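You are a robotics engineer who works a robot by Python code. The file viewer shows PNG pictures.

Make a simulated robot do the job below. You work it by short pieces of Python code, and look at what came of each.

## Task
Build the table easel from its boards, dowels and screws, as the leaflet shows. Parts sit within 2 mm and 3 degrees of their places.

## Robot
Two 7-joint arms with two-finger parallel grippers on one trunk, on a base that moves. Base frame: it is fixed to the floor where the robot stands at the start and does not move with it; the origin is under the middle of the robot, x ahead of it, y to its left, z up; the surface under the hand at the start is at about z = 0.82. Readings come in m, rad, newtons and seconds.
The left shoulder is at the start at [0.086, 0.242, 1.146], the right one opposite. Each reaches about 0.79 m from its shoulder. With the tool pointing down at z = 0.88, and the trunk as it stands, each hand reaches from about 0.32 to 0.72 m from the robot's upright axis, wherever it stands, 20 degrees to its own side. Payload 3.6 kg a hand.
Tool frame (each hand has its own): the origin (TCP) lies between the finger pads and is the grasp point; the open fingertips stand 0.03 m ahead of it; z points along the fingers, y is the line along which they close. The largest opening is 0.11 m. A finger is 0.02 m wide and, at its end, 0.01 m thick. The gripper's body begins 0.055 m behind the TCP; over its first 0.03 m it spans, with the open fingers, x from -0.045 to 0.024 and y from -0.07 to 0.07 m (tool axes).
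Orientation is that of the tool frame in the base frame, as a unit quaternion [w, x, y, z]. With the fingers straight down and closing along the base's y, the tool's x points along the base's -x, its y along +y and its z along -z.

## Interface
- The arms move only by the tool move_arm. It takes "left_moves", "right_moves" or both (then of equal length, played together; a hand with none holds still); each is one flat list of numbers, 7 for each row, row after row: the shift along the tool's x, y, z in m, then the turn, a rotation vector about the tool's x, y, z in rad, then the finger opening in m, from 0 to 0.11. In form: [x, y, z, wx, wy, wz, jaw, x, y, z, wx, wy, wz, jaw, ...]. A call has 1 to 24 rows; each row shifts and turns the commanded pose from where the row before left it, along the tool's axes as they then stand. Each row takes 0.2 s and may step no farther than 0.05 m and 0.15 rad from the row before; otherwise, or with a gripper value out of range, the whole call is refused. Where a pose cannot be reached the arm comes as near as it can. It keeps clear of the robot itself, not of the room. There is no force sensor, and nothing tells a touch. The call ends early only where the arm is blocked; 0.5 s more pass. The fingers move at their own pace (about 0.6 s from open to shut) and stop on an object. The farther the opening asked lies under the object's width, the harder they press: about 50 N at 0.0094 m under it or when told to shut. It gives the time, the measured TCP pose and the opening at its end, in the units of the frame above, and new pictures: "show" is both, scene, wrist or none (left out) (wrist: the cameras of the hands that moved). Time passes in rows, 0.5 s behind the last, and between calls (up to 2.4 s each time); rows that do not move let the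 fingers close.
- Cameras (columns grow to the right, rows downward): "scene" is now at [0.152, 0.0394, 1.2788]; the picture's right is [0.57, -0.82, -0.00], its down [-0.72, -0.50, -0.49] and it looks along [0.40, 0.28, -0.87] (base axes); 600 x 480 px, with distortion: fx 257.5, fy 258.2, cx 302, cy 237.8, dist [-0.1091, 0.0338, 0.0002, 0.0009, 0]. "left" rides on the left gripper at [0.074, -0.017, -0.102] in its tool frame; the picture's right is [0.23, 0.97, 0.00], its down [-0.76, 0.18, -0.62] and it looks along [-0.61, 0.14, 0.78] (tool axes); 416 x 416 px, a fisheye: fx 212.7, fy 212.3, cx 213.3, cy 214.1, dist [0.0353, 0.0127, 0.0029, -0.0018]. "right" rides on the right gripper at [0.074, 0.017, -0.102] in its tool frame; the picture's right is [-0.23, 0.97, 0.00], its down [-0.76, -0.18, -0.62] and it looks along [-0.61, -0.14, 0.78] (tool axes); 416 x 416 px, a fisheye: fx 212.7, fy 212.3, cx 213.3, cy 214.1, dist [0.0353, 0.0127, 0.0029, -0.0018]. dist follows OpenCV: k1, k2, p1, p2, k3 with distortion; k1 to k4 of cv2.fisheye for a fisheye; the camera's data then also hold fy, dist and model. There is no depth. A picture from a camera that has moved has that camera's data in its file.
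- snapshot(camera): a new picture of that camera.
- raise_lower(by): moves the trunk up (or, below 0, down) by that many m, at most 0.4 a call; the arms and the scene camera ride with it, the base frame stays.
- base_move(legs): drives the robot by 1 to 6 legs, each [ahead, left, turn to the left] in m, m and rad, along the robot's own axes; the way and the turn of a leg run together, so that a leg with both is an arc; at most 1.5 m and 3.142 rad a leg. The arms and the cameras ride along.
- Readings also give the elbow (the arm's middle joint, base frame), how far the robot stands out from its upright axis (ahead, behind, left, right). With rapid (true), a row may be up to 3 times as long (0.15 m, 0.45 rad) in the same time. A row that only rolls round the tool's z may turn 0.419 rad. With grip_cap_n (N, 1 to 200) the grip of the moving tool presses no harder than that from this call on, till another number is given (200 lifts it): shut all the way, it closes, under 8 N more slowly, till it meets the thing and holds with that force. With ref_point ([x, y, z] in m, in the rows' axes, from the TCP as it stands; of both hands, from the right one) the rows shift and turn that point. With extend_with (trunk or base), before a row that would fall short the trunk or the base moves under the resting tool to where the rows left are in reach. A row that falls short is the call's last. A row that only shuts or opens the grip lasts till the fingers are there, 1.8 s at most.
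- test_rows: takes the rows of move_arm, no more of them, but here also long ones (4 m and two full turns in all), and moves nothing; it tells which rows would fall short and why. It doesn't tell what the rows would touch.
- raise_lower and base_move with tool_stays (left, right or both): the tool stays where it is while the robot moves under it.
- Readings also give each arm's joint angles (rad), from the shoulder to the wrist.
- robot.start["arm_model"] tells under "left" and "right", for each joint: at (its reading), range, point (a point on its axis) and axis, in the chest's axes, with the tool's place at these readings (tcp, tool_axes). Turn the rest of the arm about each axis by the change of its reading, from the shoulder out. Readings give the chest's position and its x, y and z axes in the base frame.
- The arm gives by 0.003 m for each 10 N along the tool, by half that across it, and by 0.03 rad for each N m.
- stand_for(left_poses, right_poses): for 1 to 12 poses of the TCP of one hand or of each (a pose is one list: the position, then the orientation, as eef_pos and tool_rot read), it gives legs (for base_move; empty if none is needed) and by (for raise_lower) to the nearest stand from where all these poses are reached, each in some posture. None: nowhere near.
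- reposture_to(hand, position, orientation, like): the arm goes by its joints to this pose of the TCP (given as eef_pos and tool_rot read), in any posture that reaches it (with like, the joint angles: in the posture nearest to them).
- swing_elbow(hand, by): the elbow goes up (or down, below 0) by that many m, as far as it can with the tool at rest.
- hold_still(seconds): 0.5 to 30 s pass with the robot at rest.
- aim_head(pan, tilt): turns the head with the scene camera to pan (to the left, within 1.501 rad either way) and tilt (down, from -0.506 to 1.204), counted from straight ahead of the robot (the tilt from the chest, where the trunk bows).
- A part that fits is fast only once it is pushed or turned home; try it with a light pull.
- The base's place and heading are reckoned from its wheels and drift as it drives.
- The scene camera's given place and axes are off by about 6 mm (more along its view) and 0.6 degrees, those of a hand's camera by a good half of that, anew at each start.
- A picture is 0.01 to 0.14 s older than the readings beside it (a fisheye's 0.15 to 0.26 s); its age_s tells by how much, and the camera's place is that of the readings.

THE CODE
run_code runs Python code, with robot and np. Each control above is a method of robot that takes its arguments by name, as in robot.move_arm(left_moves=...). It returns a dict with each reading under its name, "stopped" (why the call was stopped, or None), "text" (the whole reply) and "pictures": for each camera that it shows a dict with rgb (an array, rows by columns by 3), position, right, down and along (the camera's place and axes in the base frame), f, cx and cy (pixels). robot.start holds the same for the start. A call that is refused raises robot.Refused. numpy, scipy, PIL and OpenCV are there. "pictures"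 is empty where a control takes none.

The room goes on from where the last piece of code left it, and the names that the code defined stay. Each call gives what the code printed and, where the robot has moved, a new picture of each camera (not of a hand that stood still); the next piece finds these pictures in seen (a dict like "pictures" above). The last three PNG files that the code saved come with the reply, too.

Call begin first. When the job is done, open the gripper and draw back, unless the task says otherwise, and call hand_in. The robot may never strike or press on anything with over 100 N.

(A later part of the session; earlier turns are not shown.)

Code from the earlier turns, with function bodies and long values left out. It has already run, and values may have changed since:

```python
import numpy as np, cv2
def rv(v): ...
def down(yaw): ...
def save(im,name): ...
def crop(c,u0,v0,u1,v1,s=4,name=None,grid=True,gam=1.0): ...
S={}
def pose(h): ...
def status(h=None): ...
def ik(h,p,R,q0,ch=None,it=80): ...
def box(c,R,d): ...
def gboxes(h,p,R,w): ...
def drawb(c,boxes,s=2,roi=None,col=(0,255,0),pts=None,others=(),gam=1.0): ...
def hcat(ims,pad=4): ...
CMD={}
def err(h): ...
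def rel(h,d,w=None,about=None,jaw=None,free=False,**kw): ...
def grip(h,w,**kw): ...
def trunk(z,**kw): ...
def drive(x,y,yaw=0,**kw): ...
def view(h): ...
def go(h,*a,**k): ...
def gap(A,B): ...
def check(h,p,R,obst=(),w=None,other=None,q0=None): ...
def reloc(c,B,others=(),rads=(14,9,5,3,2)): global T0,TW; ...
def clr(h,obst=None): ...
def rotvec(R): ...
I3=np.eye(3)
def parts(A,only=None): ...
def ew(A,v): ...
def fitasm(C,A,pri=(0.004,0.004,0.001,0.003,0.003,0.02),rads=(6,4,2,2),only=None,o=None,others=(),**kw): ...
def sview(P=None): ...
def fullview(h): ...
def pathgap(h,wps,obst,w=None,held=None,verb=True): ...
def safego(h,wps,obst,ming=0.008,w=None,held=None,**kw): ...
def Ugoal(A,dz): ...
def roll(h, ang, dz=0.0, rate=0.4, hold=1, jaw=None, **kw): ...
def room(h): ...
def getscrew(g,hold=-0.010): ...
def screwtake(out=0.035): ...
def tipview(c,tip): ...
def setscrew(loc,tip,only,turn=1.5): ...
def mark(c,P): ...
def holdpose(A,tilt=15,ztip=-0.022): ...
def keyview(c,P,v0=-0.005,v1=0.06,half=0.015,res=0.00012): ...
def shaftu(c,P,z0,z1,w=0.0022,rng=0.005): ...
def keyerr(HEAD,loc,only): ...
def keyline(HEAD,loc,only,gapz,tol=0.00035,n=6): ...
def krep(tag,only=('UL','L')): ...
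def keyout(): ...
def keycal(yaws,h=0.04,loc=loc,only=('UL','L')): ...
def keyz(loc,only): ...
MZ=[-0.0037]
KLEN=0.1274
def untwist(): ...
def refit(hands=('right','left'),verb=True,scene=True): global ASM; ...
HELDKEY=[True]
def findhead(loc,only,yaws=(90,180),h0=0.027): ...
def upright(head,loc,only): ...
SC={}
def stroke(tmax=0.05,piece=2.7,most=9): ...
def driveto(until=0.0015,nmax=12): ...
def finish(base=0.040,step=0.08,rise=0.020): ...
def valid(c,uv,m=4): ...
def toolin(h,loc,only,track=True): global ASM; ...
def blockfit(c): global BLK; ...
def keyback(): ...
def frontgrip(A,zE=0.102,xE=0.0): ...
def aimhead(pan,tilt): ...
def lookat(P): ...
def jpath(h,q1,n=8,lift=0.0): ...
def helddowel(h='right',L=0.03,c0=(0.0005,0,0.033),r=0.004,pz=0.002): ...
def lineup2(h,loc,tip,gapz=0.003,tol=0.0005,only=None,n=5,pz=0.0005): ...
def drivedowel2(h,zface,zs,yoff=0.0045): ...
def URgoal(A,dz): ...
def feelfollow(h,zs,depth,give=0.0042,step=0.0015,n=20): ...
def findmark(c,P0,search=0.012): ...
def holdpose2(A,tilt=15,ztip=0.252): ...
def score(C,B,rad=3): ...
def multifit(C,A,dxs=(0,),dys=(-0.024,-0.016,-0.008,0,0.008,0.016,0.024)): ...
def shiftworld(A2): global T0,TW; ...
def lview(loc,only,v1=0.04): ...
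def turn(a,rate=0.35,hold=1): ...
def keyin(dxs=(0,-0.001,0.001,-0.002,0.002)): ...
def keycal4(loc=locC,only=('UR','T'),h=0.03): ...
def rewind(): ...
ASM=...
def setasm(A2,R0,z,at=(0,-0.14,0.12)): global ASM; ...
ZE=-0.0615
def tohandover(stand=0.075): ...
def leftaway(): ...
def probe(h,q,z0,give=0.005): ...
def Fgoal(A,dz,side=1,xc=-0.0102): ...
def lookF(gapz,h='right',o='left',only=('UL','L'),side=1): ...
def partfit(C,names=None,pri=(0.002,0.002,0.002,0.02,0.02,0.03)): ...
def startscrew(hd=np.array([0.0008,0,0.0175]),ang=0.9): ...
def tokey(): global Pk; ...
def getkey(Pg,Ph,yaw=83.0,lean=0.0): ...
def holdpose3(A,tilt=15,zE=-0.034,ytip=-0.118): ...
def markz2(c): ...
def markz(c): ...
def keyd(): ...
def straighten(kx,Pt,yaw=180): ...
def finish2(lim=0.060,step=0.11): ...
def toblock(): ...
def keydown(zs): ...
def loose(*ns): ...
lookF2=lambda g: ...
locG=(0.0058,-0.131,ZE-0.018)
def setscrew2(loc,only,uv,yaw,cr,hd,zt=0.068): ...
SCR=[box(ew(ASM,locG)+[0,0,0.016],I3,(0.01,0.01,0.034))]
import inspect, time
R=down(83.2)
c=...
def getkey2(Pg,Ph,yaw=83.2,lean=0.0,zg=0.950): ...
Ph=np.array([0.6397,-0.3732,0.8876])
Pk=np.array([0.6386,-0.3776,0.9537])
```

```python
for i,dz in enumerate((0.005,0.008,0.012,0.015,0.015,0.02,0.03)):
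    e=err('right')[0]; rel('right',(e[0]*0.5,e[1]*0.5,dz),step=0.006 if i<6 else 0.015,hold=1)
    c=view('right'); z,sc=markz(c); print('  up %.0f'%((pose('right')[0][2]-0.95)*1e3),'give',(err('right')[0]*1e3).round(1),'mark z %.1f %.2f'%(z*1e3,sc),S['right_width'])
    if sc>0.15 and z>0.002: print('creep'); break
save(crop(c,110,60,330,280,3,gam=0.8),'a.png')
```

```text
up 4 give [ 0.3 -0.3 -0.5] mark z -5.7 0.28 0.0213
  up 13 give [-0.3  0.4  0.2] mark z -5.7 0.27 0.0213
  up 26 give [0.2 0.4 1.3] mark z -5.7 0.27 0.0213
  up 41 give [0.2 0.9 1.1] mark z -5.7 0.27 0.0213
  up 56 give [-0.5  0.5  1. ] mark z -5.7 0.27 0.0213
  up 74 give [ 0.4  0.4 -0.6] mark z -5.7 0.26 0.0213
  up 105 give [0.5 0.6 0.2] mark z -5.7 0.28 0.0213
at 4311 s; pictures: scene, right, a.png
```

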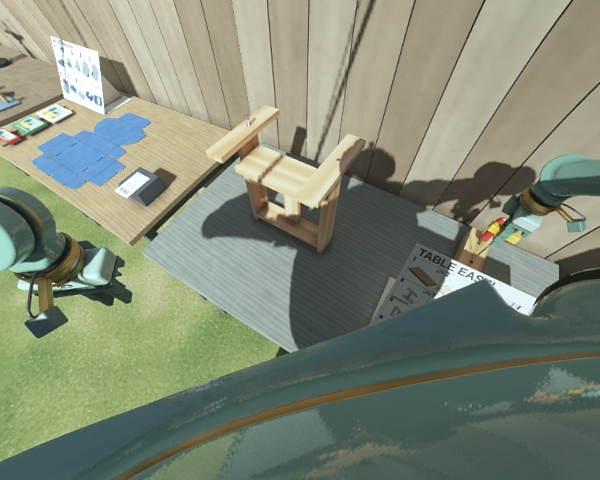

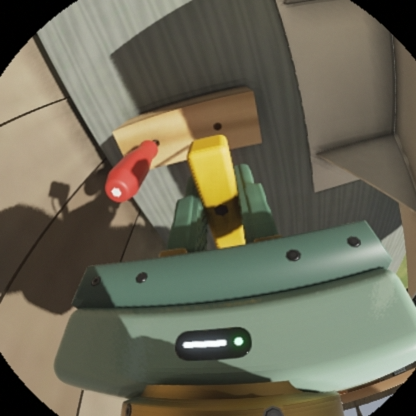

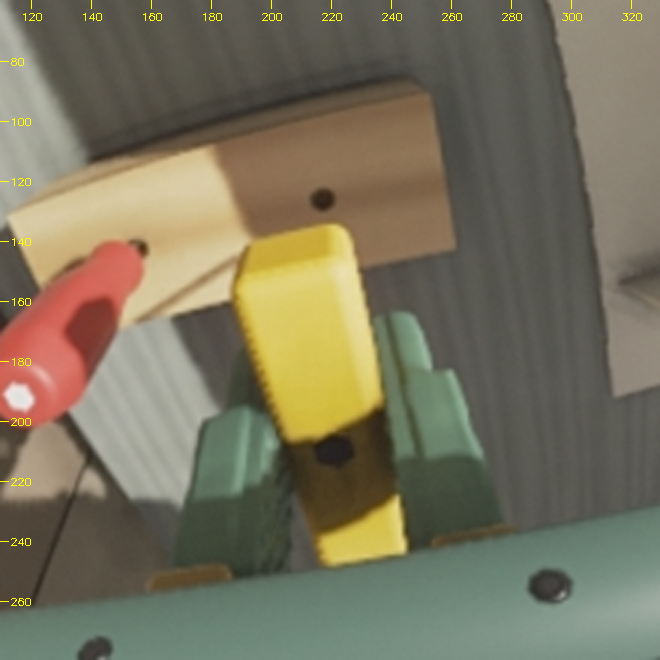

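```python
MZ[0]=z; KT=np.array([0,-0.0005,MZ[0]+KLEN]); print(KT)
p=CMD['right'][0]
safego('right',[((p[0],p[1],1.25),None),((0.56,-0.27,1.31),None),((0.47,-0.13,1.35),down(80))],parts(ASM),step=0.03,held=[box((0,0,0.065),I3,(0.01,0.01,0.135))]); clr('right')
c=view('right'); print(markz(c))
trunk(1.50); status()
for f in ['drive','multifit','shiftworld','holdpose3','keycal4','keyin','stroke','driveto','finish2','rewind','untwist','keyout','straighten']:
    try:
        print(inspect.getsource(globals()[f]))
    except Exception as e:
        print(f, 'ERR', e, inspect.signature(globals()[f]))
```

```text
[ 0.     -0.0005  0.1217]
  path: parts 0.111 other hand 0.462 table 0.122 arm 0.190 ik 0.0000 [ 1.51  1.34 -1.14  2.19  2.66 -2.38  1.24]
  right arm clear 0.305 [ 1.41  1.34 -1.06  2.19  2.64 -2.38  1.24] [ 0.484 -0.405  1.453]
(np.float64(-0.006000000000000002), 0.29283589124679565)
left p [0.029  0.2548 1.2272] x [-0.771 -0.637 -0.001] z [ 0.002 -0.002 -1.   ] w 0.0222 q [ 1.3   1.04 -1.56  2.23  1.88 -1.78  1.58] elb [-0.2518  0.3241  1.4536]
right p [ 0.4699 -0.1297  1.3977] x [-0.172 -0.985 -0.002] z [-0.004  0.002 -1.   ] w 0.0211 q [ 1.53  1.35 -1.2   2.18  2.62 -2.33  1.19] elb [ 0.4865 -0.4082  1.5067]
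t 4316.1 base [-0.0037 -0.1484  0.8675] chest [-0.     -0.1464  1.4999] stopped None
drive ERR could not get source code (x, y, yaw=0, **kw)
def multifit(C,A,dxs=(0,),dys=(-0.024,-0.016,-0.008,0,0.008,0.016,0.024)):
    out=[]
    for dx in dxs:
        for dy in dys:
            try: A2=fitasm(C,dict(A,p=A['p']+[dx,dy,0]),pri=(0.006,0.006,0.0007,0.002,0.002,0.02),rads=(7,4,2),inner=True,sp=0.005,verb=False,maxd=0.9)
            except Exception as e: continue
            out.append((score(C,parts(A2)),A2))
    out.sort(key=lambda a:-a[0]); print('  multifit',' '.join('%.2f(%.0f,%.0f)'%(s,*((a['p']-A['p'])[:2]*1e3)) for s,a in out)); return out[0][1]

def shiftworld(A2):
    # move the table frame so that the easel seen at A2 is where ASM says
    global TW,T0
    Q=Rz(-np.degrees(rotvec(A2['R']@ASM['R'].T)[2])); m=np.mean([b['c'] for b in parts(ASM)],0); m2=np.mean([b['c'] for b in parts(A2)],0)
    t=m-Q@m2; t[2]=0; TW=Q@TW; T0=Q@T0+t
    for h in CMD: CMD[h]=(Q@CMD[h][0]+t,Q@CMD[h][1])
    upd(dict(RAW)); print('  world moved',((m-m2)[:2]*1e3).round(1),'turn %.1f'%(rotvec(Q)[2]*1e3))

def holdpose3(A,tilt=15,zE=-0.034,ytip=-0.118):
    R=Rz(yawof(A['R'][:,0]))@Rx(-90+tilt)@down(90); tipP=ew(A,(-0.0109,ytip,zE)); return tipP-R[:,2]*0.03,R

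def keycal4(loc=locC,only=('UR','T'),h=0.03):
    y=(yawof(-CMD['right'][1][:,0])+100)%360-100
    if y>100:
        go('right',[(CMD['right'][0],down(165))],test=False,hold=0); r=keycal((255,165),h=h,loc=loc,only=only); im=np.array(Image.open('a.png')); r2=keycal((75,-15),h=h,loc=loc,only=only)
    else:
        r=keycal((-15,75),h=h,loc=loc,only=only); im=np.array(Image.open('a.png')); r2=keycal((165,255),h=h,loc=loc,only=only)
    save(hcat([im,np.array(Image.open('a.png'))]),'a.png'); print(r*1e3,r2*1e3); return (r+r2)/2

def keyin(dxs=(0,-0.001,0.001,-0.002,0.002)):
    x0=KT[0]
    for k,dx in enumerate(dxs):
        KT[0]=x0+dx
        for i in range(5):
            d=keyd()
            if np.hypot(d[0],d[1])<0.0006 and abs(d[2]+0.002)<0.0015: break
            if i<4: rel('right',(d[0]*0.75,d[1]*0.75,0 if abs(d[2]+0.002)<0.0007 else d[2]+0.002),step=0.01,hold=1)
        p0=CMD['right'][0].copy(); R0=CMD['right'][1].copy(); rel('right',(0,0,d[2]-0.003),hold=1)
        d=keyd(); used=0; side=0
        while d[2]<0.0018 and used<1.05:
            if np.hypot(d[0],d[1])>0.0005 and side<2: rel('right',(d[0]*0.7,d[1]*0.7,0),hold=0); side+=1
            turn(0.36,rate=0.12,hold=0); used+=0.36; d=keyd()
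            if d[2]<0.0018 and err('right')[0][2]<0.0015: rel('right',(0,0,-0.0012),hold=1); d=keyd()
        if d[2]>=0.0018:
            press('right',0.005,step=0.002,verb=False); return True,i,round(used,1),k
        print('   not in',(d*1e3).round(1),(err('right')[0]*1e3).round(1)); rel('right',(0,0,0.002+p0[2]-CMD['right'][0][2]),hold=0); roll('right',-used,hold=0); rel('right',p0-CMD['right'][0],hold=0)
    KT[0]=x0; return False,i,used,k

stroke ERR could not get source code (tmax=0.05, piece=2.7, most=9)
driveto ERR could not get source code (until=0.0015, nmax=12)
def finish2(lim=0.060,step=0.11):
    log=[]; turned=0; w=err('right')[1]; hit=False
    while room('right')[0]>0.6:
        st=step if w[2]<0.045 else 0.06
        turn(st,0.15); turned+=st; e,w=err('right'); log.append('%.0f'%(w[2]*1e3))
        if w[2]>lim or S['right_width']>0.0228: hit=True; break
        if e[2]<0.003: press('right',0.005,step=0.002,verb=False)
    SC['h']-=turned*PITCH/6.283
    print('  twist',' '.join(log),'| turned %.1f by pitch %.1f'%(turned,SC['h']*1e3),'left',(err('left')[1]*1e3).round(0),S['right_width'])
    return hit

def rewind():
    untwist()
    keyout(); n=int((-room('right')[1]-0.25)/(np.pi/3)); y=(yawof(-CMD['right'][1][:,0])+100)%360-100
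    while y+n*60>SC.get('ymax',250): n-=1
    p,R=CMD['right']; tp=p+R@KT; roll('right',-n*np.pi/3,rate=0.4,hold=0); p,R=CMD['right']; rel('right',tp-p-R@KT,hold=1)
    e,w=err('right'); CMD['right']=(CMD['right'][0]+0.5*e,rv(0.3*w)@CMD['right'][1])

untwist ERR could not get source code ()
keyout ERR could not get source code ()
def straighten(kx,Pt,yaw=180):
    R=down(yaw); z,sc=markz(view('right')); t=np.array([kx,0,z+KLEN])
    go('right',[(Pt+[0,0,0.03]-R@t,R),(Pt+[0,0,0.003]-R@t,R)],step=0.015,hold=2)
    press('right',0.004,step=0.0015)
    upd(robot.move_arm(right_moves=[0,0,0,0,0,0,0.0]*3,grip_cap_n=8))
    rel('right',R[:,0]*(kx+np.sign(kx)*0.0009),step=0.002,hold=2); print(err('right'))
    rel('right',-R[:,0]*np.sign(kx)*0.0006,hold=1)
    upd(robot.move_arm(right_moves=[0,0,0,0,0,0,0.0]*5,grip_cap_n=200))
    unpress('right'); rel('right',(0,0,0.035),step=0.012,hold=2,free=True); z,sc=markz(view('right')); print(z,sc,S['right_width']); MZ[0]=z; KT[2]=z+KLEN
at 4316 s; pictures: scene, right, left
```

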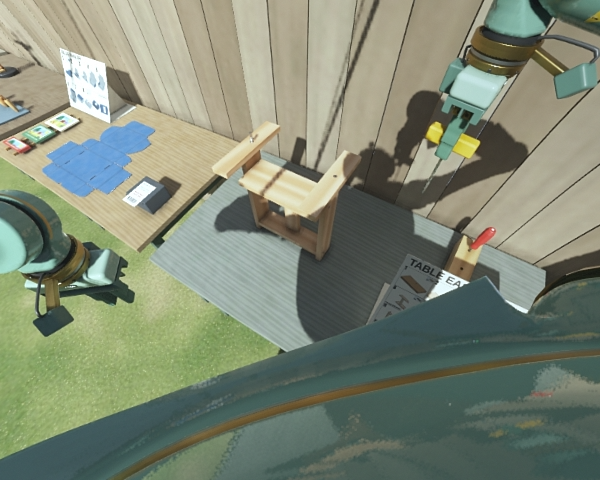

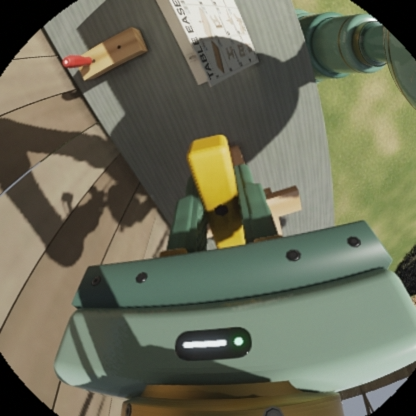

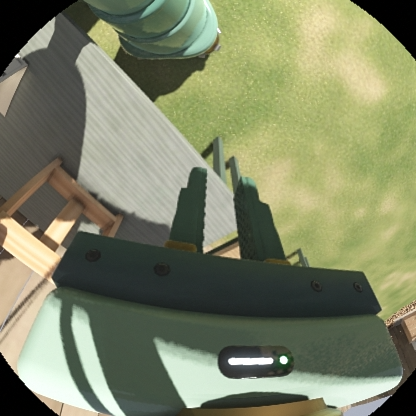

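```python
drive(0.005,0.26,5); status()
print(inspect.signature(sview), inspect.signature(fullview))
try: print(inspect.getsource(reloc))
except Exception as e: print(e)
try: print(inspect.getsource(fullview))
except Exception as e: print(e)
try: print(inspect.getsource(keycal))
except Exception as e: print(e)
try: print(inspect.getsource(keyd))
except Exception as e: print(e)
print(SC)
```

```text
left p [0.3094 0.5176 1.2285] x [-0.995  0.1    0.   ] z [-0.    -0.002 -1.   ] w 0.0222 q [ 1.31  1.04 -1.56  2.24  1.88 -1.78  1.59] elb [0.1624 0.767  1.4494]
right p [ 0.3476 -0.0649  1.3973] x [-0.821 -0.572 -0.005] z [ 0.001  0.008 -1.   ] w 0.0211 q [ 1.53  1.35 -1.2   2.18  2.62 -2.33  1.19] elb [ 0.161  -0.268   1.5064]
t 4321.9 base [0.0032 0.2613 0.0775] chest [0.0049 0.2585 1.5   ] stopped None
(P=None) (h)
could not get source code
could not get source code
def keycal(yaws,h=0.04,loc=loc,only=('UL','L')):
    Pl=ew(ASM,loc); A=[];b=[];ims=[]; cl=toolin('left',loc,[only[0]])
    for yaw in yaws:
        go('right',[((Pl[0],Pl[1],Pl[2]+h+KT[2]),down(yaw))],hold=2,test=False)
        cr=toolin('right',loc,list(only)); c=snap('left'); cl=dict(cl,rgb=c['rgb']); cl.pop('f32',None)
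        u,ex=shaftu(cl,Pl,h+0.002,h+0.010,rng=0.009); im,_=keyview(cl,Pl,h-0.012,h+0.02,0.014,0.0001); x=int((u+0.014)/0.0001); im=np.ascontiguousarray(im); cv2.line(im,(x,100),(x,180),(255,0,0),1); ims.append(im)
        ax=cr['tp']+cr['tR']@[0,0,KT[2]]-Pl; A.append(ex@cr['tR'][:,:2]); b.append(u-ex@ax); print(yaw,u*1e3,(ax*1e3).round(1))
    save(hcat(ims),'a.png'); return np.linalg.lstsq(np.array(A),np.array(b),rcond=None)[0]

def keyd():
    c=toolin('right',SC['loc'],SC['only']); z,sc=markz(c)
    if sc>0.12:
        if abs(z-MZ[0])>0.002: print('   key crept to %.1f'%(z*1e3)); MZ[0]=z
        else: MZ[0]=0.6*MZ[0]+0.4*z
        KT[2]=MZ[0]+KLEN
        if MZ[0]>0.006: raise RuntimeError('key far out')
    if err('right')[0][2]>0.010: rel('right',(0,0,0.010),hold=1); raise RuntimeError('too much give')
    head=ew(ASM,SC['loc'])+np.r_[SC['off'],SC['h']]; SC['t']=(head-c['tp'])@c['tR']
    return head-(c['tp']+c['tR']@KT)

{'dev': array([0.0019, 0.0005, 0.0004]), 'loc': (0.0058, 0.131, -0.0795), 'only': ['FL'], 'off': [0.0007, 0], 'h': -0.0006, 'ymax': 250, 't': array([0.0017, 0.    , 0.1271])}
at 4322 s; pictures: scene, right, left
```

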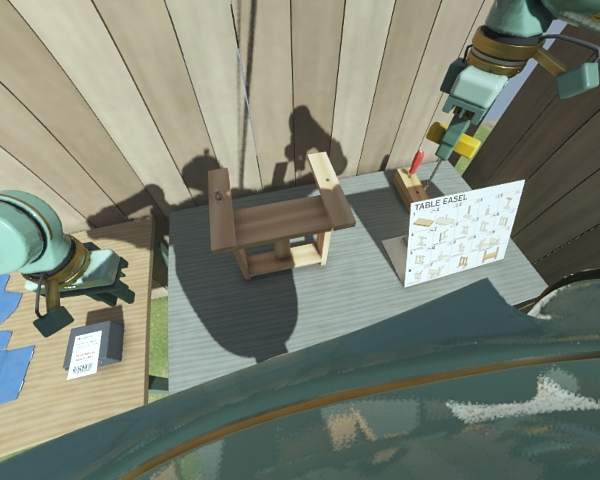

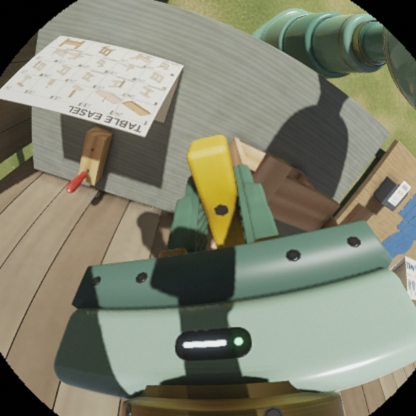

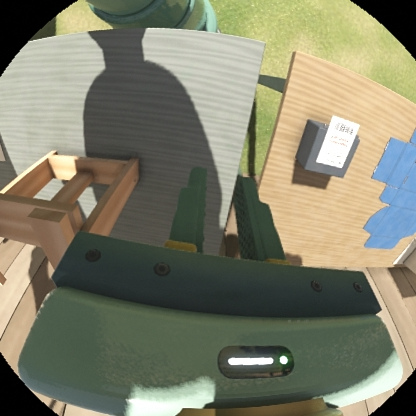

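```python
C=[sview(),fullview('left')]
A2=multifit(C,ASM,dxs=(-0.008,0,0.008),dys=(-0.016,-0.008,0,0.008,0.016))
shiftworld(A2)
print([n for n in ['draw','overlay','drawparts','show','wire'] if n in globals()])
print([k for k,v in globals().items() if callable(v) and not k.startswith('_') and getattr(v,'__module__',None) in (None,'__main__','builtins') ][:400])
```

```text
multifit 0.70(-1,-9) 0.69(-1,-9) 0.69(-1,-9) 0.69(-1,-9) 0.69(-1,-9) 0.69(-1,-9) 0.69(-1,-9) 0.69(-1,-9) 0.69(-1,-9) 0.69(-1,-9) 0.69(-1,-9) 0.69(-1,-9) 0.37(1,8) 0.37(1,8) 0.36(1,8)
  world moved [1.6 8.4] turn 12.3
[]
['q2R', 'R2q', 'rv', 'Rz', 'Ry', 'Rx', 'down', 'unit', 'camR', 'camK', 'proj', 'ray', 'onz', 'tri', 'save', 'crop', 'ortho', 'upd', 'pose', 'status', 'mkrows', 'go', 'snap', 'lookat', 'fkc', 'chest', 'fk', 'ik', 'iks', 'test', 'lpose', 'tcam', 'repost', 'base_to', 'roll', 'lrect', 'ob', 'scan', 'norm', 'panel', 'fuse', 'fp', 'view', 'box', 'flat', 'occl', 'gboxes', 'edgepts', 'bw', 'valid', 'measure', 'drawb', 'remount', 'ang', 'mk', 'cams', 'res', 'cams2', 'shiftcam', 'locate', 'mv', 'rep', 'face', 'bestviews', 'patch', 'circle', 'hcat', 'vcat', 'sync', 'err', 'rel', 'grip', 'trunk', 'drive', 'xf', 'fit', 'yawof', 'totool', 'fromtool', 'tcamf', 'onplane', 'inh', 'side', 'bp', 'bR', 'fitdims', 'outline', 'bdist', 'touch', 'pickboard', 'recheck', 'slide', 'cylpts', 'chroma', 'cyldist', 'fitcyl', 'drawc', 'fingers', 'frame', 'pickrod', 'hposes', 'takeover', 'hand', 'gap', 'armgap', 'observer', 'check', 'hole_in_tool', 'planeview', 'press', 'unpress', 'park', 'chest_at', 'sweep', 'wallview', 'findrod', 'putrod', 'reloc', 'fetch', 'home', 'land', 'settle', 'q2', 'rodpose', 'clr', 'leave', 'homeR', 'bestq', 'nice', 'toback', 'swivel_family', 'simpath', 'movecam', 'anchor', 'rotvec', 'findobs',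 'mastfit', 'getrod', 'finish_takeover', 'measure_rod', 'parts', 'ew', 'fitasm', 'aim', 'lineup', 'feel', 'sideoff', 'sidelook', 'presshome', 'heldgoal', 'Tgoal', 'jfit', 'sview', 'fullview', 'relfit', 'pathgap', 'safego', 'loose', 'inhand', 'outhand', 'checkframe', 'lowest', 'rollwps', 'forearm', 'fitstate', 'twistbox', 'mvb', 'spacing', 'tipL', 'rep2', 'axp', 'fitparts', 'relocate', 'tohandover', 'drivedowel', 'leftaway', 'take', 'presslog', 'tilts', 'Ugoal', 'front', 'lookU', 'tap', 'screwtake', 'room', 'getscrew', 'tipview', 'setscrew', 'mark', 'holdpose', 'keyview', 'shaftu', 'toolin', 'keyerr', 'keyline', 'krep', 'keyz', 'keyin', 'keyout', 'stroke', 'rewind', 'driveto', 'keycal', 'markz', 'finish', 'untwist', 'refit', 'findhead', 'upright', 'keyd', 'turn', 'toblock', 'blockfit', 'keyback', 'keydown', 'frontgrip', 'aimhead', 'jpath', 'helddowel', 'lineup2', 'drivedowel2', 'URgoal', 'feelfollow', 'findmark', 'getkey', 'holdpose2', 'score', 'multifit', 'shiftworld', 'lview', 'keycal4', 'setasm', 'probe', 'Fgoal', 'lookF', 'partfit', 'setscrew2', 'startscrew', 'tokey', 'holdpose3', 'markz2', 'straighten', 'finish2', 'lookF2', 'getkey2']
at 4322 s; pictures: none, as the robot has not moved
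```

```python
P=parts(ASM); names=ASM['has']
obs=[b for n,b in zip(names,P) if n not in ('UR',)]+SCR
for tilt,zE,yt in ((15,-0.034,-0.118),(15,-0.026,-0.118),(10,-0.03,-0.118),(5,-0.034,-0.118),(15,-0.026,-0.122)):
    p,R=holdpose3(ASM,tilt,zE,yt)
    g={n:round(gap(gboxes('left',p,R,0.096),[b]),4) for n,b in zip(names,P) if n in('FR','L','UR')}
    cam=p+R@np.array([0.074,-0.017,-0.102]); camE=(cam-ASM['p'])@ASM['R']
    print(tilt,zE,yt,g,'cam in E',camE.round(3)); check('left',p,R,obs,w=0.096,q0=np.array([0.87,0.48,-0.83,0.81,2.74,-1.74,1.93]))
```

```text
15 -0.034 -0.118 {'L': np.float64(0.0114), 'UR': np.float64(0.0111), 'FR': np.float64(0.0017)} cam in E [ 0.006 -0.226 -0.14 ]
 left q [ 0.83  0.2  -0.87  0.62  2.6  -1.58  1.76] err 0.0002 other hand 0.428 table 0.294 leaflet 0.490 arm 0.659 parts 0.005 arm 0.125
15 -0.026 -0.118 {'L': np.float64(0.0034), 'UR': np.float64(0.0111), 'FR': np.float64(0.0095)} cam in E [ 0.006 -0.226 -0.132]
 left q [ 0.85  0.17 -0.86  0.54  2.6  -1.6   1.72] err 0.0000 other hand 0.433 table 0.286 leaflet 0.490 arm 0.658 parts 0.007 arm 0.124
10 -0.03 -0.118 {'L': np.float64(0.0075), 'UR': np.float64(0.0111), 'FR': np.float64(0.0094)} cam in E [ 0.006 -0.235 -0.126]
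 left q [ 0.89  0.09 -0.81  0.31  2.71 -1.75  1.66] err 0.0001 other hand 0.431 table 0.282 leaflet 0.491 arm 0.661 parts 0.011 arm 0.129
5 -0.034 -0.118 {'L': np.float64(0.0117), 'UR': np.float64(0.0111), 'FR': np.float64(0.0091)} cam in E [ 0.006 -0.243 -0.119]
 left q [ 0.84  0.12 -0.82  0.39  2.8  -1.76  1.66] err 0.0110 other hand 0.430 table 0.278 leaflet 0.492 arm 0.660 parts 0.012 arm 0.129
15 -0.026 -0.122 {'L': np.float64(0.0034), 'UR': np.float64(0.0111), 'FR': np.float64(0.0105)} cam in E [ 0.006 -0.23  -0.132]
 left q [ 0.85  0.18 -0.86  0.54  2.61 -1.61  1.72] err 0.0000 other hand 0.436 table 0.286 leaflet 0.494 arm 0.662 parts 0.008 arm 0.128
at 4322 s; pictures: none, as the robot has not moved
```

```python
pH,RH=holdpose3(ASM,12,-0.030,-0.120)
q0=np.array([0.87,0.48,-0.83,0.81,2.74,-1.74,1.93])
for b in (0,0.04,0.07):
    r=check('left',pH-RH[:,2]*b,RH,obs,w=0.096,q0=q0)
print(r)
Pl=ew(ASM,locG); print(Pl)
for yaw in (-15,75,165,225,255):
    check('right',Pl+[0,0,0.03+KT[2]],down(yaw),P,w=0.022)
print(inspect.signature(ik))
```

```text
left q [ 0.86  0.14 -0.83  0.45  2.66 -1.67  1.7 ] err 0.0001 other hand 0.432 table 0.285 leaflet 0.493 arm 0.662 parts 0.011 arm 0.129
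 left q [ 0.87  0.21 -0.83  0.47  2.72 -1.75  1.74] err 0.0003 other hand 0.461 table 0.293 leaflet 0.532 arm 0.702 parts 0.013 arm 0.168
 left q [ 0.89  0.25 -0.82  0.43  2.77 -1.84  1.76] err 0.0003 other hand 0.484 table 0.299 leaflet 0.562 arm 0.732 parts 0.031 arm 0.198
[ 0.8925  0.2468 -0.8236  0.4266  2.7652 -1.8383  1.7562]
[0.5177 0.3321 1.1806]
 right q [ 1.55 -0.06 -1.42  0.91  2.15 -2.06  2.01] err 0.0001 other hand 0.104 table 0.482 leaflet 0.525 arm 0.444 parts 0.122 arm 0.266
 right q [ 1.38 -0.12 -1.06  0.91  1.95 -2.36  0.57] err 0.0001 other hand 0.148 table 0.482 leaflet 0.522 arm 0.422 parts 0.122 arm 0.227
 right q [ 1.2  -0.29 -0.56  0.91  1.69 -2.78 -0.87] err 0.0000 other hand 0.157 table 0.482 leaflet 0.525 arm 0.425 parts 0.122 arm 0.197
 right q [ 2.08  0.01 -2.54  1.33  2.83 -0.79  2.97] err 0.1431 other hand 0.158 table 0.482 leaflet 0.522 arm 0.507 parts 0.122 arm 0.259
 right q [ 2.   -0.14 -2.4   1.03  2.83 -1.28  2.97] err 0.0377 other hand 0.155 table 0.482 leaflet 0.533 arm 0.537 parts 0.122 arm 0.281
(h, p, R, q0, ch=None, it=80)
at 4322 s; pictures: none, as the robot has not moved
```

```python
am=robot.start['arm_model']['right']
print([j['range'] for j in am['joints']] if 'joints' in am else am)
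q=np.array(S['right_joint angles'])
for hz in (0.03,0.0):
  for yaw in list(range(35,256,55))+list(range(225,-110,-55)):
    r=ik('right',Pl+[0,0,hz+KT[2]],down(yaw),q); q=r[0]; print(hz,yaw,q.round(2),r[1:] )
```

```text
{'at': [2.12703, 0.02217, -1.34321, 1.96227, -1.79996, 2.00137, -1.80676], 'range': [[-1.15192, 2.96706], [-0.40143, 2.56563], [-2.56563, 2.56563], [0.03491, 2.51327], [-2.86234, 2.86234], [-2.86234, 2.86234], [-3.00197, 3.00197]], 'point': [[0.0194, -0.1739, 0.0001], [0.0194, -0.242, 0.0001], [0.0989, -0.244, 0.0496], [0.2813, -0.2205, 0.1709], [0.2646, -0.1265, 0.1861], [0.1829, 0.0515, 0.1834], [0.193, 0.0515, 0.1293]], 'axis': [[0.0, -1.0, -0.0002], [0.5283, 0.0002, -0.849], [0.8488, -0.0222, 0.5282], [-0.5189, -0.2258, 0.8244], [-0.4173, 0.9087, -0.0137], [-0.7358, 0.2028, -0.6461], [0.1835, 0.0004, -0.983]], 'slides': [False, False, False, False, False, False, False], 'tcp': [0.2178, 0.0515, -0.0034], 'tool_axes': [[-0.983, 0.0002, -0.1835], [0.0002, 1.0, 0.0004], [0.1835, 0.0004, -0.983]]}
0.03 35 [ 1.46 -0.09 -1.23  0.91  2.04 -2.22  1.21] (np.float64(7.361967618132923e-05),)
0.03 90 [ 1.4  -0.11 -1.09  0.91  1.97 -2.33  0.29] (np.float64(0.00011347734477772384),)
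0.03 145 [ 1.34 -0.15 -0.95  0.91  1.9  -2.44 -0.62] (np.float64(0.00013167361896900513),)
0.03 200 [ 1.29 -0.19 -0.83  0.91  1.83 -2.55 -1.55] (np.float64(0.00015562129448878917),)
0.03 255 [ 1.25 -0.23 -0.71  0.91  1.77 -2.65 -2.47] (np.float64(0.00018959752043110062),)
0.03 225 [ 1.27 -0.21 -0.77  0.91  1.8  -2.6  -1.97] (np.float64(0.0001306339117474559),)
0.03 170 [ 1.31 -0.17 -0.89  0.91  1.86 -2.5  -1.04] (np.float64(0.00014245290692193973),)
0.03 115 [ 1.36 -0.13 -1.01  0.91  1.93 -2.4  -0.12] (np.float64(0.00012283612980273968),)
0.03 60 [ 1.42 -0.1  -1.14  0.91  1.99 -2.29  0.8 ] (np.float64(0.00010845601735406998),)
0.03 5 [ 1.48 -0.08 -1.28  0.91  2.07 -2.17  1.71] (np.float64(9.831908133860393e-05),)
0.03 -50 [ 1.55 -0.06 -1.43  0.91  2.15 -2.06  2.62] (np.float64(9.12303772331528e-05),)
0.03 -105 [ 2.   -0.14 -2.4   1.03  2.83 -1.28  2.97] (np.float64(0.03774158906417689),)
0.0 35 [ 1.73 -0.09 -1.93  0.91  2.42 -1.65  0.91] (np.float64(5.898260551805516e-05),)
0.0 90 [ 1.65 -0.06 -1.76  0.91  2.29 -1.77  0.03] (np.float64(7.784486397203632e-05),)
0.0 145 [ 1.57 -0.06 -1.6   0.91  2.18 -1.88 -0.87] (np.float64(8.802549868818612e-05),)
0.0 200 [ 1.5  -0.06 -1.45  0.91  2.09 -1.99 -1.78] (np.float64(9.691856114176261e-05),)
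0.0 255 [ 1.44 -0.07 -1.32  0.91  2.01 -2.09 -2.7 ] (np.float64(0.00010528496072563105),)
0.0 225 [ 1.47 -0.06 -1.38  0.91  2.05 -2.04 -2.2 ] (np.float64(7.986657532100907e-05),)
0.0 170 [ 1.54 -0.06 -1.52  0.91  2.13 -1.94 -1.28] (np.float64(9.612079855988968e-05),)
0.0 115 [ 1.61 -0.06 -1.67  0.91  2.23 -1.83 -0.37] (np.float64(9.12416111493351e-05),)
0.0 60 [ 1.68 -0.07 -1.82  0.91  2.34 -1.72  0.52] (np.float64(8.564612741749194e-05),)
0.0 5 [ 1.76 -0.1  -2.    0.91  2.47 -1.61  1.4 ] (np.float64(7.68607793938883e-05),)
0.0 -50 [ 1.84 -0.14 -2.18  0.91  2.63 -1.5   2.27] (np.float64(6.184819803474696e-05),)
0.0 -105 [ 1.95 -0.17 -2.44  1.01  2.83 -1.25  2.97] (np.float64(0.02977409130785659),)
at 4322 s; pictures: none, as the robot has not moved
```

```python
qpre=ik('left',pH-RH[:,2]*0.08,RH,np.array([0.87,0.48,-0.83,0.81,2.74,-1.74,1.93]))[0]; print(qpre)
W=jpath('left',qpre,8,0.0)
for w_ in W: print(w_[0].round(3),w_[1][:,2].round(2))
W=[(a,b,0.096) for a,b in W]
pathgap('left',W,parts(ASM)+SCR)
```

```text
[ 0.9069  0.2506 -0.8214  0.3927  2.7839 -1.8761  1.7603]
[0.351 0.519 1.224] [-0.07 -0.07 -0.99]
[0.389 0.507 1.221] [-0.14 -0.18 -0.97]
[0.423 0.494 1.218] [-0.19 -0.33 -0.93]
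[0.451 0.479 1.214] [-0.22 -0.49 -0.84]
[0.474 0.465 1.207] [-0.23 -0.65 -0.72]
[0.491 0.452 1.196] [-0.2  -0.8  -0.57]
[0.501 0.44  1.178] [-0.13 -0.91 -0.39]
[0.503 0.429 1.154] [-0.02 -0.98 -0.21]
  path: parts 0.040 other hand 0.443 table 0.301 arm 0.207 ik 0.0003 [ 0.91  0.26 -0.88  0.4   2.83 -1.86  1.75]
at 4322 s; pictures: none, as the robot has not moved
```

```python
safego('left',W,parts(ASM)+SCR,step=0.03,hold=3); status(); print(err('left'))
c=fullview('left')
A2=fitasm([c],ASM,pri=(0.004,0.004,0.0007,0.002,0.002,0.01),rads=(7,4,2),inner=True,sp=0.004)
print((A2['p']-ASM['p'])*1e3, rotvec(A2['R']@ASM['R'].T)*1e3)
save(drawb(c,parts(A2),s=2),'a.png')
```

```text
path: parts 0.040 other hand 0.443 table 0.301 arm 0.207 ik 0.0003 [ 0.91  0.26 -0.88  0.4   2.83 -1.86  1.75]
left p [0.5032 0.4318 1.1522] x [-0.003 -0.209  0.978] z [-0.019 -0.978 -0.209] w 0.0953 q [ 0.89  0.24 -0.72  0.39  2.7  -1.9   1.78] elb [0.2489 0.5783 1.3208]
right p [ 0.3539 -0.0567  1.3987] x [-0.813 -0.582 -0.004] z [ 0.001  0.006 -1.   ] w 0.0211 q [ 1.53  1.35 -1.2   2.18  2.62 -2.33  1.19] elb [ 0.1733 -0.2659  1.5064]
t 4327.2 base [0.004  0.2637 0.0908] chest [0.0058 0.2614 1.5005] stopped None
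(array([ 0.    ,  0.0004, -0.0003]), array([0.0002, 0.0002, 0.0002]))
  fit n 551/594 med 0.17 in 0.92 e [ 4.   3.3 -1.3 -0.   2.   2.1] sd [0.2 0.4 0.1 0.6 0.9 1.3]
[ 4.0915  3.3336 -1.2962] [-0.0475  2.0195  2.1088]
at 4327 s; pictures: scene, left, a.png
```

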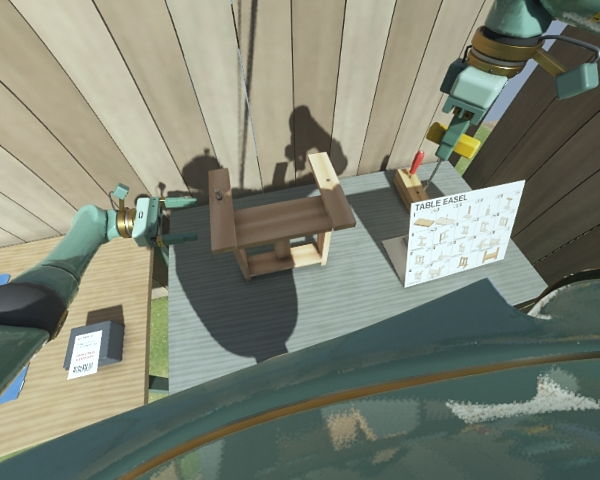

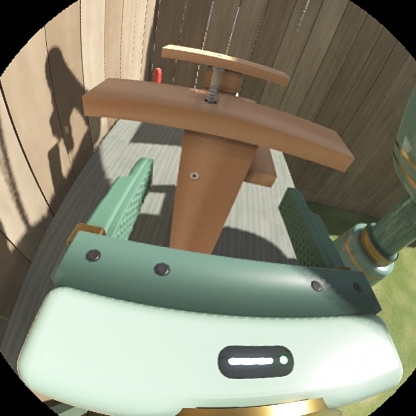

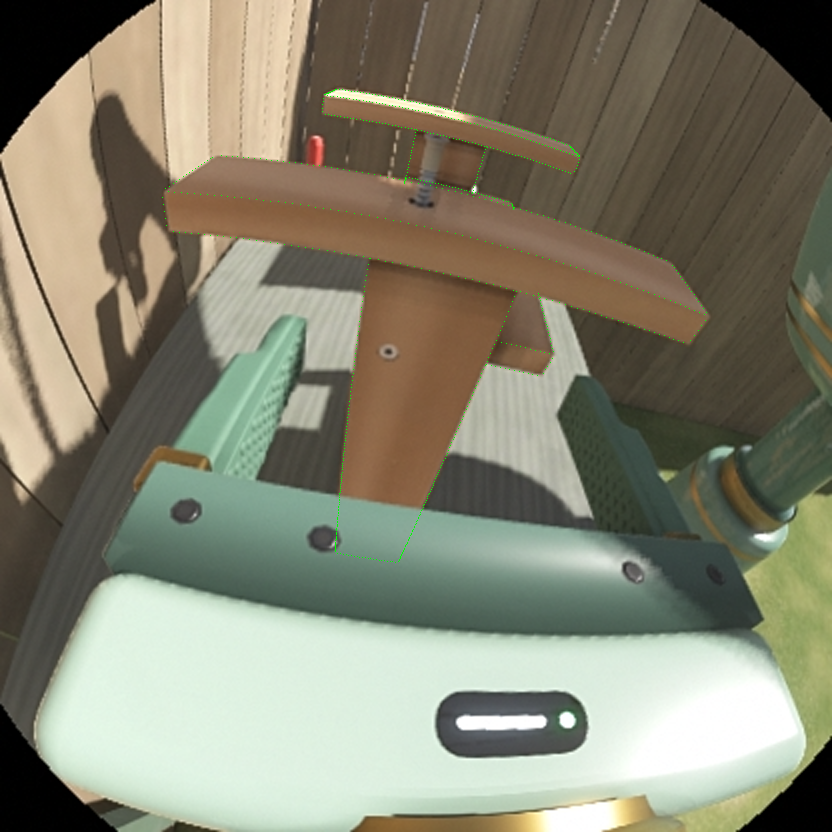

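```python
shiftworld(A2)
pH,RH=holdpose3(ASM,12,-0.030,-0.120); pH=pH+[0,0,-0.0008]
safego('left',[(pH-RH[:,2]*0.04,RH,0.096),(pH,RH,0.096)],[b for n,b in zip(names,parts(ASM))]+SCR,ming=0.004,step=0.015,hold=3); print(err('left'))
c=fullview('left')
A2=fitasm([c],ASM,pri=(0.004,0.004,0.0007,0.002,0.002,0.01),rads=(7,4,2),inner=True,sp=0.004)
print((A2['p']-ASM['p'])*1e3, rotvec(A2['R']@ASM['R'].T)*1e3)
print('upright in tool',(ew(A2,(-0.0109,-0.131,-0.03))-c['tp'])@c['tR']*1e3)
save(drawb(c,parts(A2),s=2),'a.png'); status()
```

```text
world moved [-4.  -3.3] turn -2.1
  path: parts 0.010 other hand 0.436 table 0.284 arm 0.129 ik 0.0002 [ 0.89  0.09 -0.76  0.33  2.62 -1.74  1.68]
(array([-0.0001,  0.0001,  0.0004]), array([ 0.0002,  0.0002, -0.0001]))
  fit n 503/536 med 0.16 in 0.94 e [-2.1 -0.6 -0.5 -1.3  4.4 -0.2] sd [0.2 0.2 0.1 0.5 0.7 1. ]
[-1.8196 -0.5665 -0.5411] [-1.2862  4.4025 -0.1649]
upright in tool [-4.1666  1.436  19.4199]
left p [0.5008 0.3513 1.1389] x [-0.003 -0.209  0.978] z [-0.021 -0.978 -0.209] w 0.0953 q [ 0.84  0.08 -0.52  0.4   2.4  -1.78  1.75] elb [0.2478 0.5321 1.3079]
right p [ 0.3495 -0.0597  1.3987] x [-0.815 -0.58  -0.004] z [ 0.001  0.006 -1.   ] w 0.0211 q [ 1.52  1.35 -1.2   2.18  2.61 -2.32  1.19] elb [ 0.1649 -0.2699  1.5096]
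t 4329.6 base [0.0002 0.2614 0.0887] chest [0.0016 0.2593 1.5003] stopped None
at 4330 s; pictures: scene, left, a.png
```

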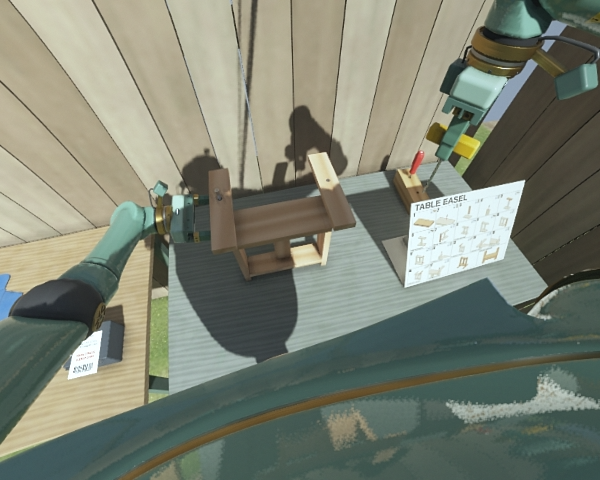

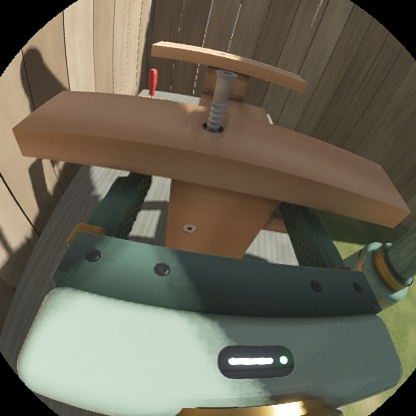

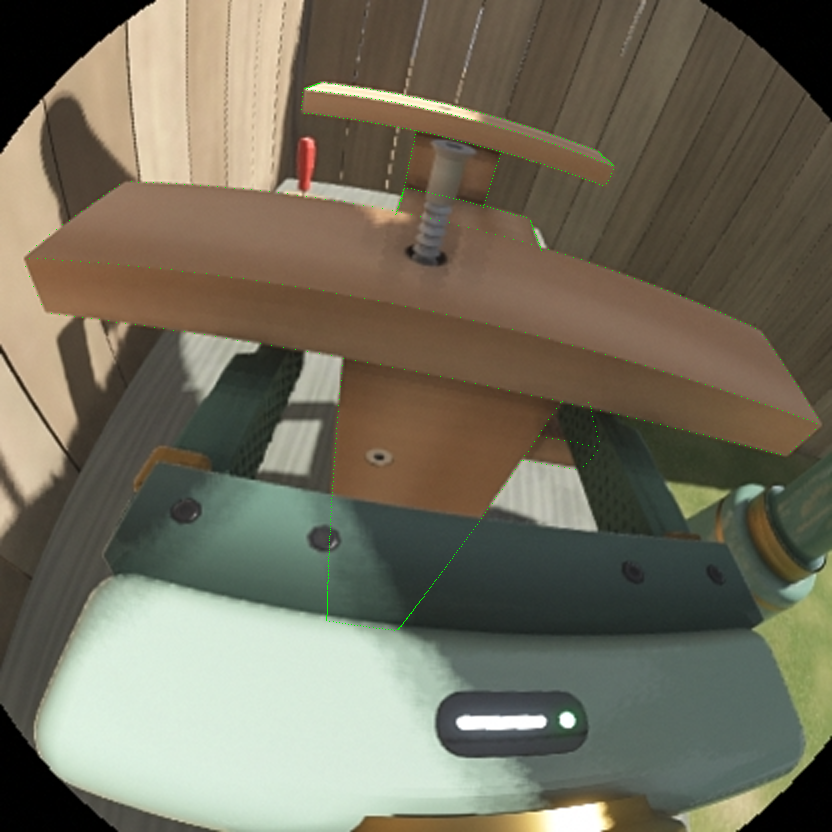

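```python
rel('left',RH[:,1]*0.0012,hold=1)
print(grip('left',0.076)); print(grip('left',0.0)); e,w=err('left'); print(e*1e3,w*1e3)
CMD['left']=(CMD['left'][0]+0.8*e, rv(0.8*w)@CMD['left'][1]); rel('left',(0,0,0),hold=2); print(err('left'))
im=lview(locG,['FR']); save(im,'a.png'); status()
```

```text
0.0764
0.0675
[ 1.3248  0.7201 -0.4456] [ 0.2126  0.226  -0.1389]
(array([ 0.0004,  0.0002, -0.0001]), array([ 0.,  0., -0.]))
left p [0.5012 0.3521 1.1381] x [-0.003 -0.209  0.978] z [-0.021 -0.978 -0.209] w 0.0675 q [ 0.83  0.09 -0.52  0.43  2.4  -1.77  1.76] elb [0.2434 0.5377 1.3089]
right p [ 0.3494 -0.0596  1.3988] x [-0.815 -0.58  -0.004] z [ 0.001  0.006 -1.   ] w 0.0211 q [ 1.52  1.35 -1.2   2.18  2.61 -2.32  1.19] elb [ 0.1649 -0.2699  1.5096]
t 4332.4 base [0.0001 0.2614 0.0887] chest [0.0015 0.2593 1.5003] stopped None
at 4332 s; pictures: scene, left, a.png
```

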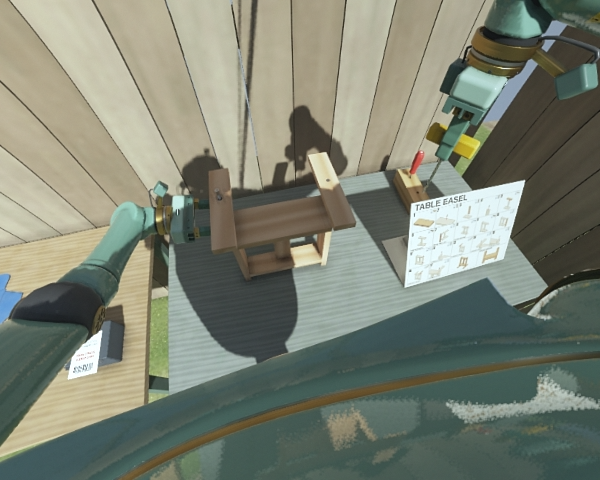

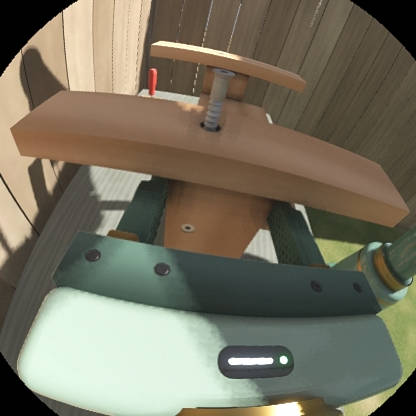

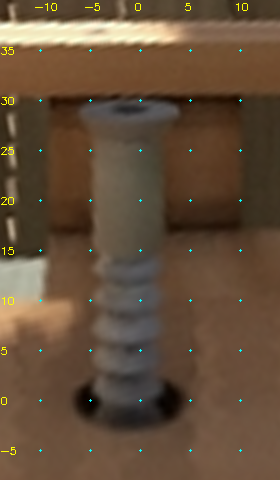

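```python
locK=(-0.032,-0.131,ZE-0.018); Pk_=ew(ASM,locK)
KEYBOX=[box((0,0,0.065),I3,(0.01,0.01,0.135))]
safego('right',[((0.42,0.10,1.40),down(35)),((Pk_[0],Pk_[1],1.385),down(20)),((Pk_[0],Pk_[1],1.345),down(-15))],parts(ASM)+SCR,step=0.03,held=KEYBOX,hold=2); clr('right')
print(markz(view('right')))
r=keycal4(locK,('FR',),h=0.022); print(r*1e3); status()
```

```text
path: parts 0.027 other hand 0.064 table 0.393 arm 0.229 ik 0.0001 [ 1.61  0.   -1.51  1.12  2.25 -2.02  2.14]
  right arm clear 0.449 [ 1.62  0.   -1.51  1.12  2.25 -2.01  2.14] [0.352 0.076 1.515]
(np.float64(-0.004800000000000002), 0.2617045044898987)
-15 -4.200000000000029 [ 2.9 -1.2 21.6]
75 -2.4000000000000394 [ 2.7 -0.3 22.5]
165 -3.7000000000000313 [ 2.9 -0.5 21.2]
255 -2.4000000000000394 [ 2.3 -2.9 22.5]
[-1.1181 -0.0471] [ 0.9427 -0.7588]
[-0.0877 -0.403 ]
left p [0.5013 0.3521 1.1381] x [-0.005 -0.209  0.978] z [-0.019 -0.978 -0.209] w 0.0675 q [ 0.82  0.09 -0.51  0.44  2.38 -1.77  1.77] elb [0.2447 0.5359 1.3037]
right p [0.4805 0.3319 1.3256] x [ 0.26   0.966 -0.004] z [ 0.    -0.004 -1.   ] w 0.0211 q [ 1.3  -0.08 -1.04  1.13  2.03 -2.48 -2.35] elb [0.3393 0.0952 1.4302]
t 4348.0 base [0.0002 0.2614 0.0887] chest [0.002  0.2601 1.4994] stopped None
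at 4348 s; pictures: scene, right, a.png
```

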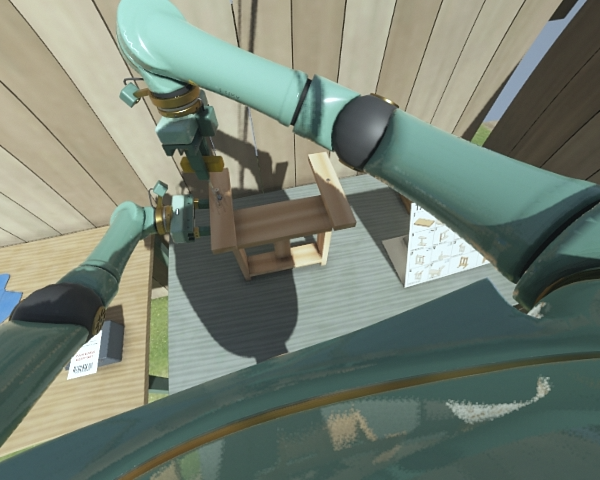

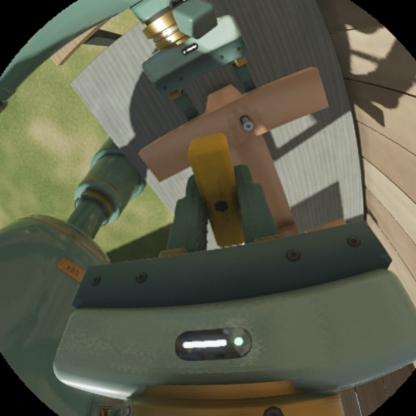

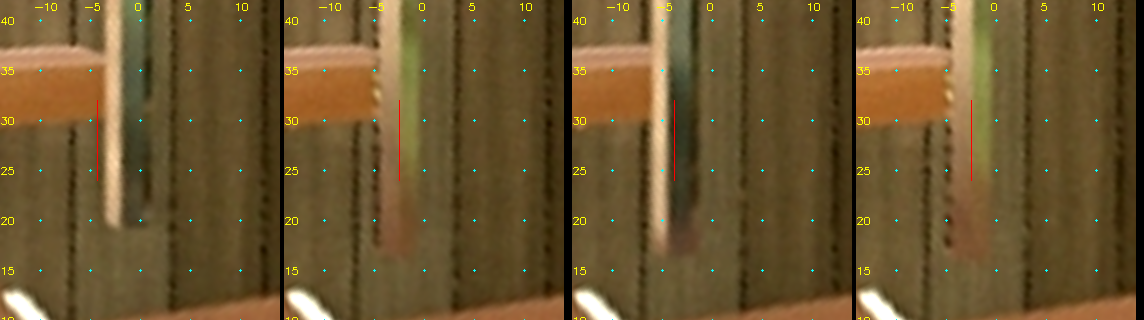

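```python
c=view('right'); print(markz(c), KLEN, S['right_width'])
save(crop(c,160,110,290,260,4,gam=0.7),'a.png')
c=toolin('right',locG,['FR']); print((c['tp']-Pk_)*1e3)
save(lview(locK,['FR']),'b.png')
```

```text
(np.float64(-0.0009000000000000032), 0.26519736647605896) 0.1274 0.0211
[  2.4936  -2.6725 144.1932]
at 4348 s; pictures: a.png, b.png
```

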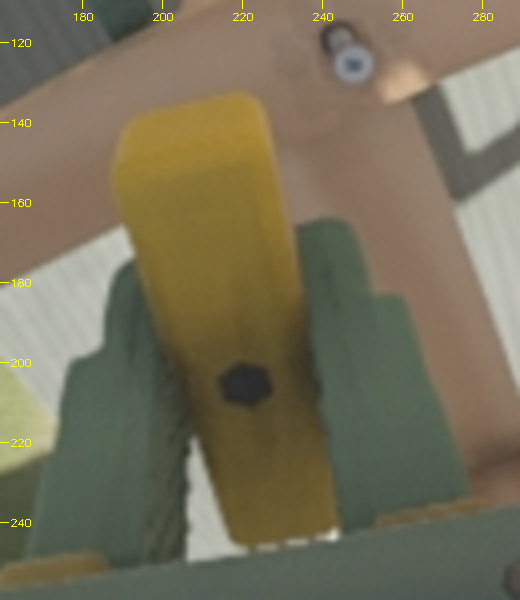

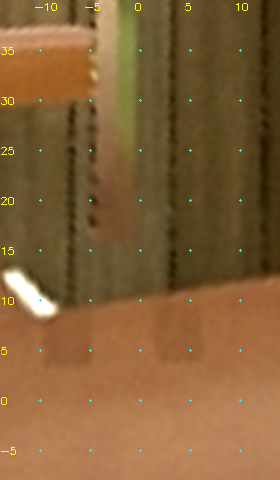

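```python
MZ[0]=-0.0009; KT=np.array([0.001,-0.0005,MZ[0]+KLEN])
SC.update(loc=locG,only=['FR'],off=[0.0011,0],h=0.029,ymax=250); SC['anchor']=pose('left')[0]
Pl=ew(ASM,locG); R=down(225)
rel('right',(0,0,0.026),step=0.015,hold=0)
go('right',[(Pl+[0,0,0.040]-R@KT,R)],step=0.015,hold=2,test=False)
d=keyd(); print(d*1e3); rel('right',(d[0],d[1],d[2]+0.004),step=0.01,hold=2); print(keyd()*1e3)
save(lview(locG,['FR'],0.05),'a.png')
```

```text
[-1.1233  2.4861 -9.8113]
[-0.4893 -0.5752 -4.314 ]
at 4351 s; pictures: scene, right, a.png
```

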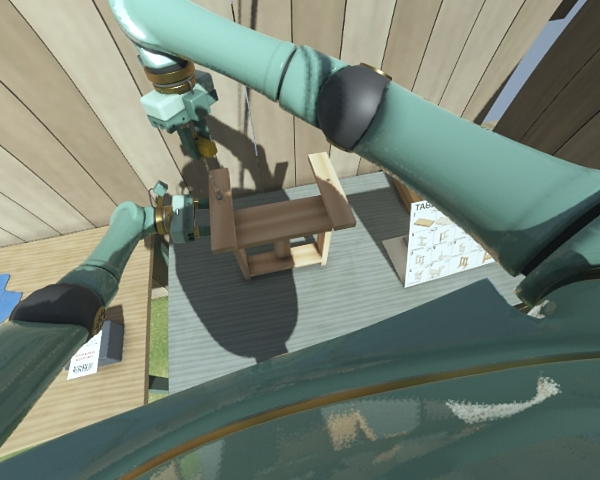

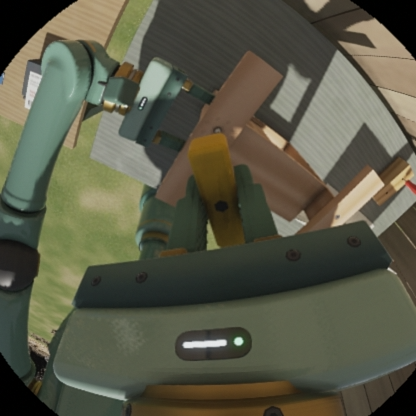

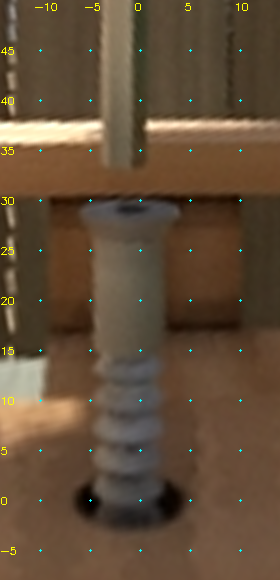

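```python
t0=time.time()
r=keyin(); print(r, keyd()*1e3)
im0=lview(locG,['FR'],0.05)
if r[0]:
    print(stroke())
save(hcat([im0,lview(locG,['FR'],0.05)]),'a.png'); print(SC['h'],time.time()-t0)
```

```text
(True, 1, 0.7, 0) [ 0.3641 -0.2822  2.2482]
  turned 4.2 head 28.3 (by pitch 27.0) twist 2 give [ 2.  -0.3  4.9] socket [1.2 0.1]
True
0.027430298718636028 49.63891005516052
at 4360 s; pictures: scene, right, a.png
```

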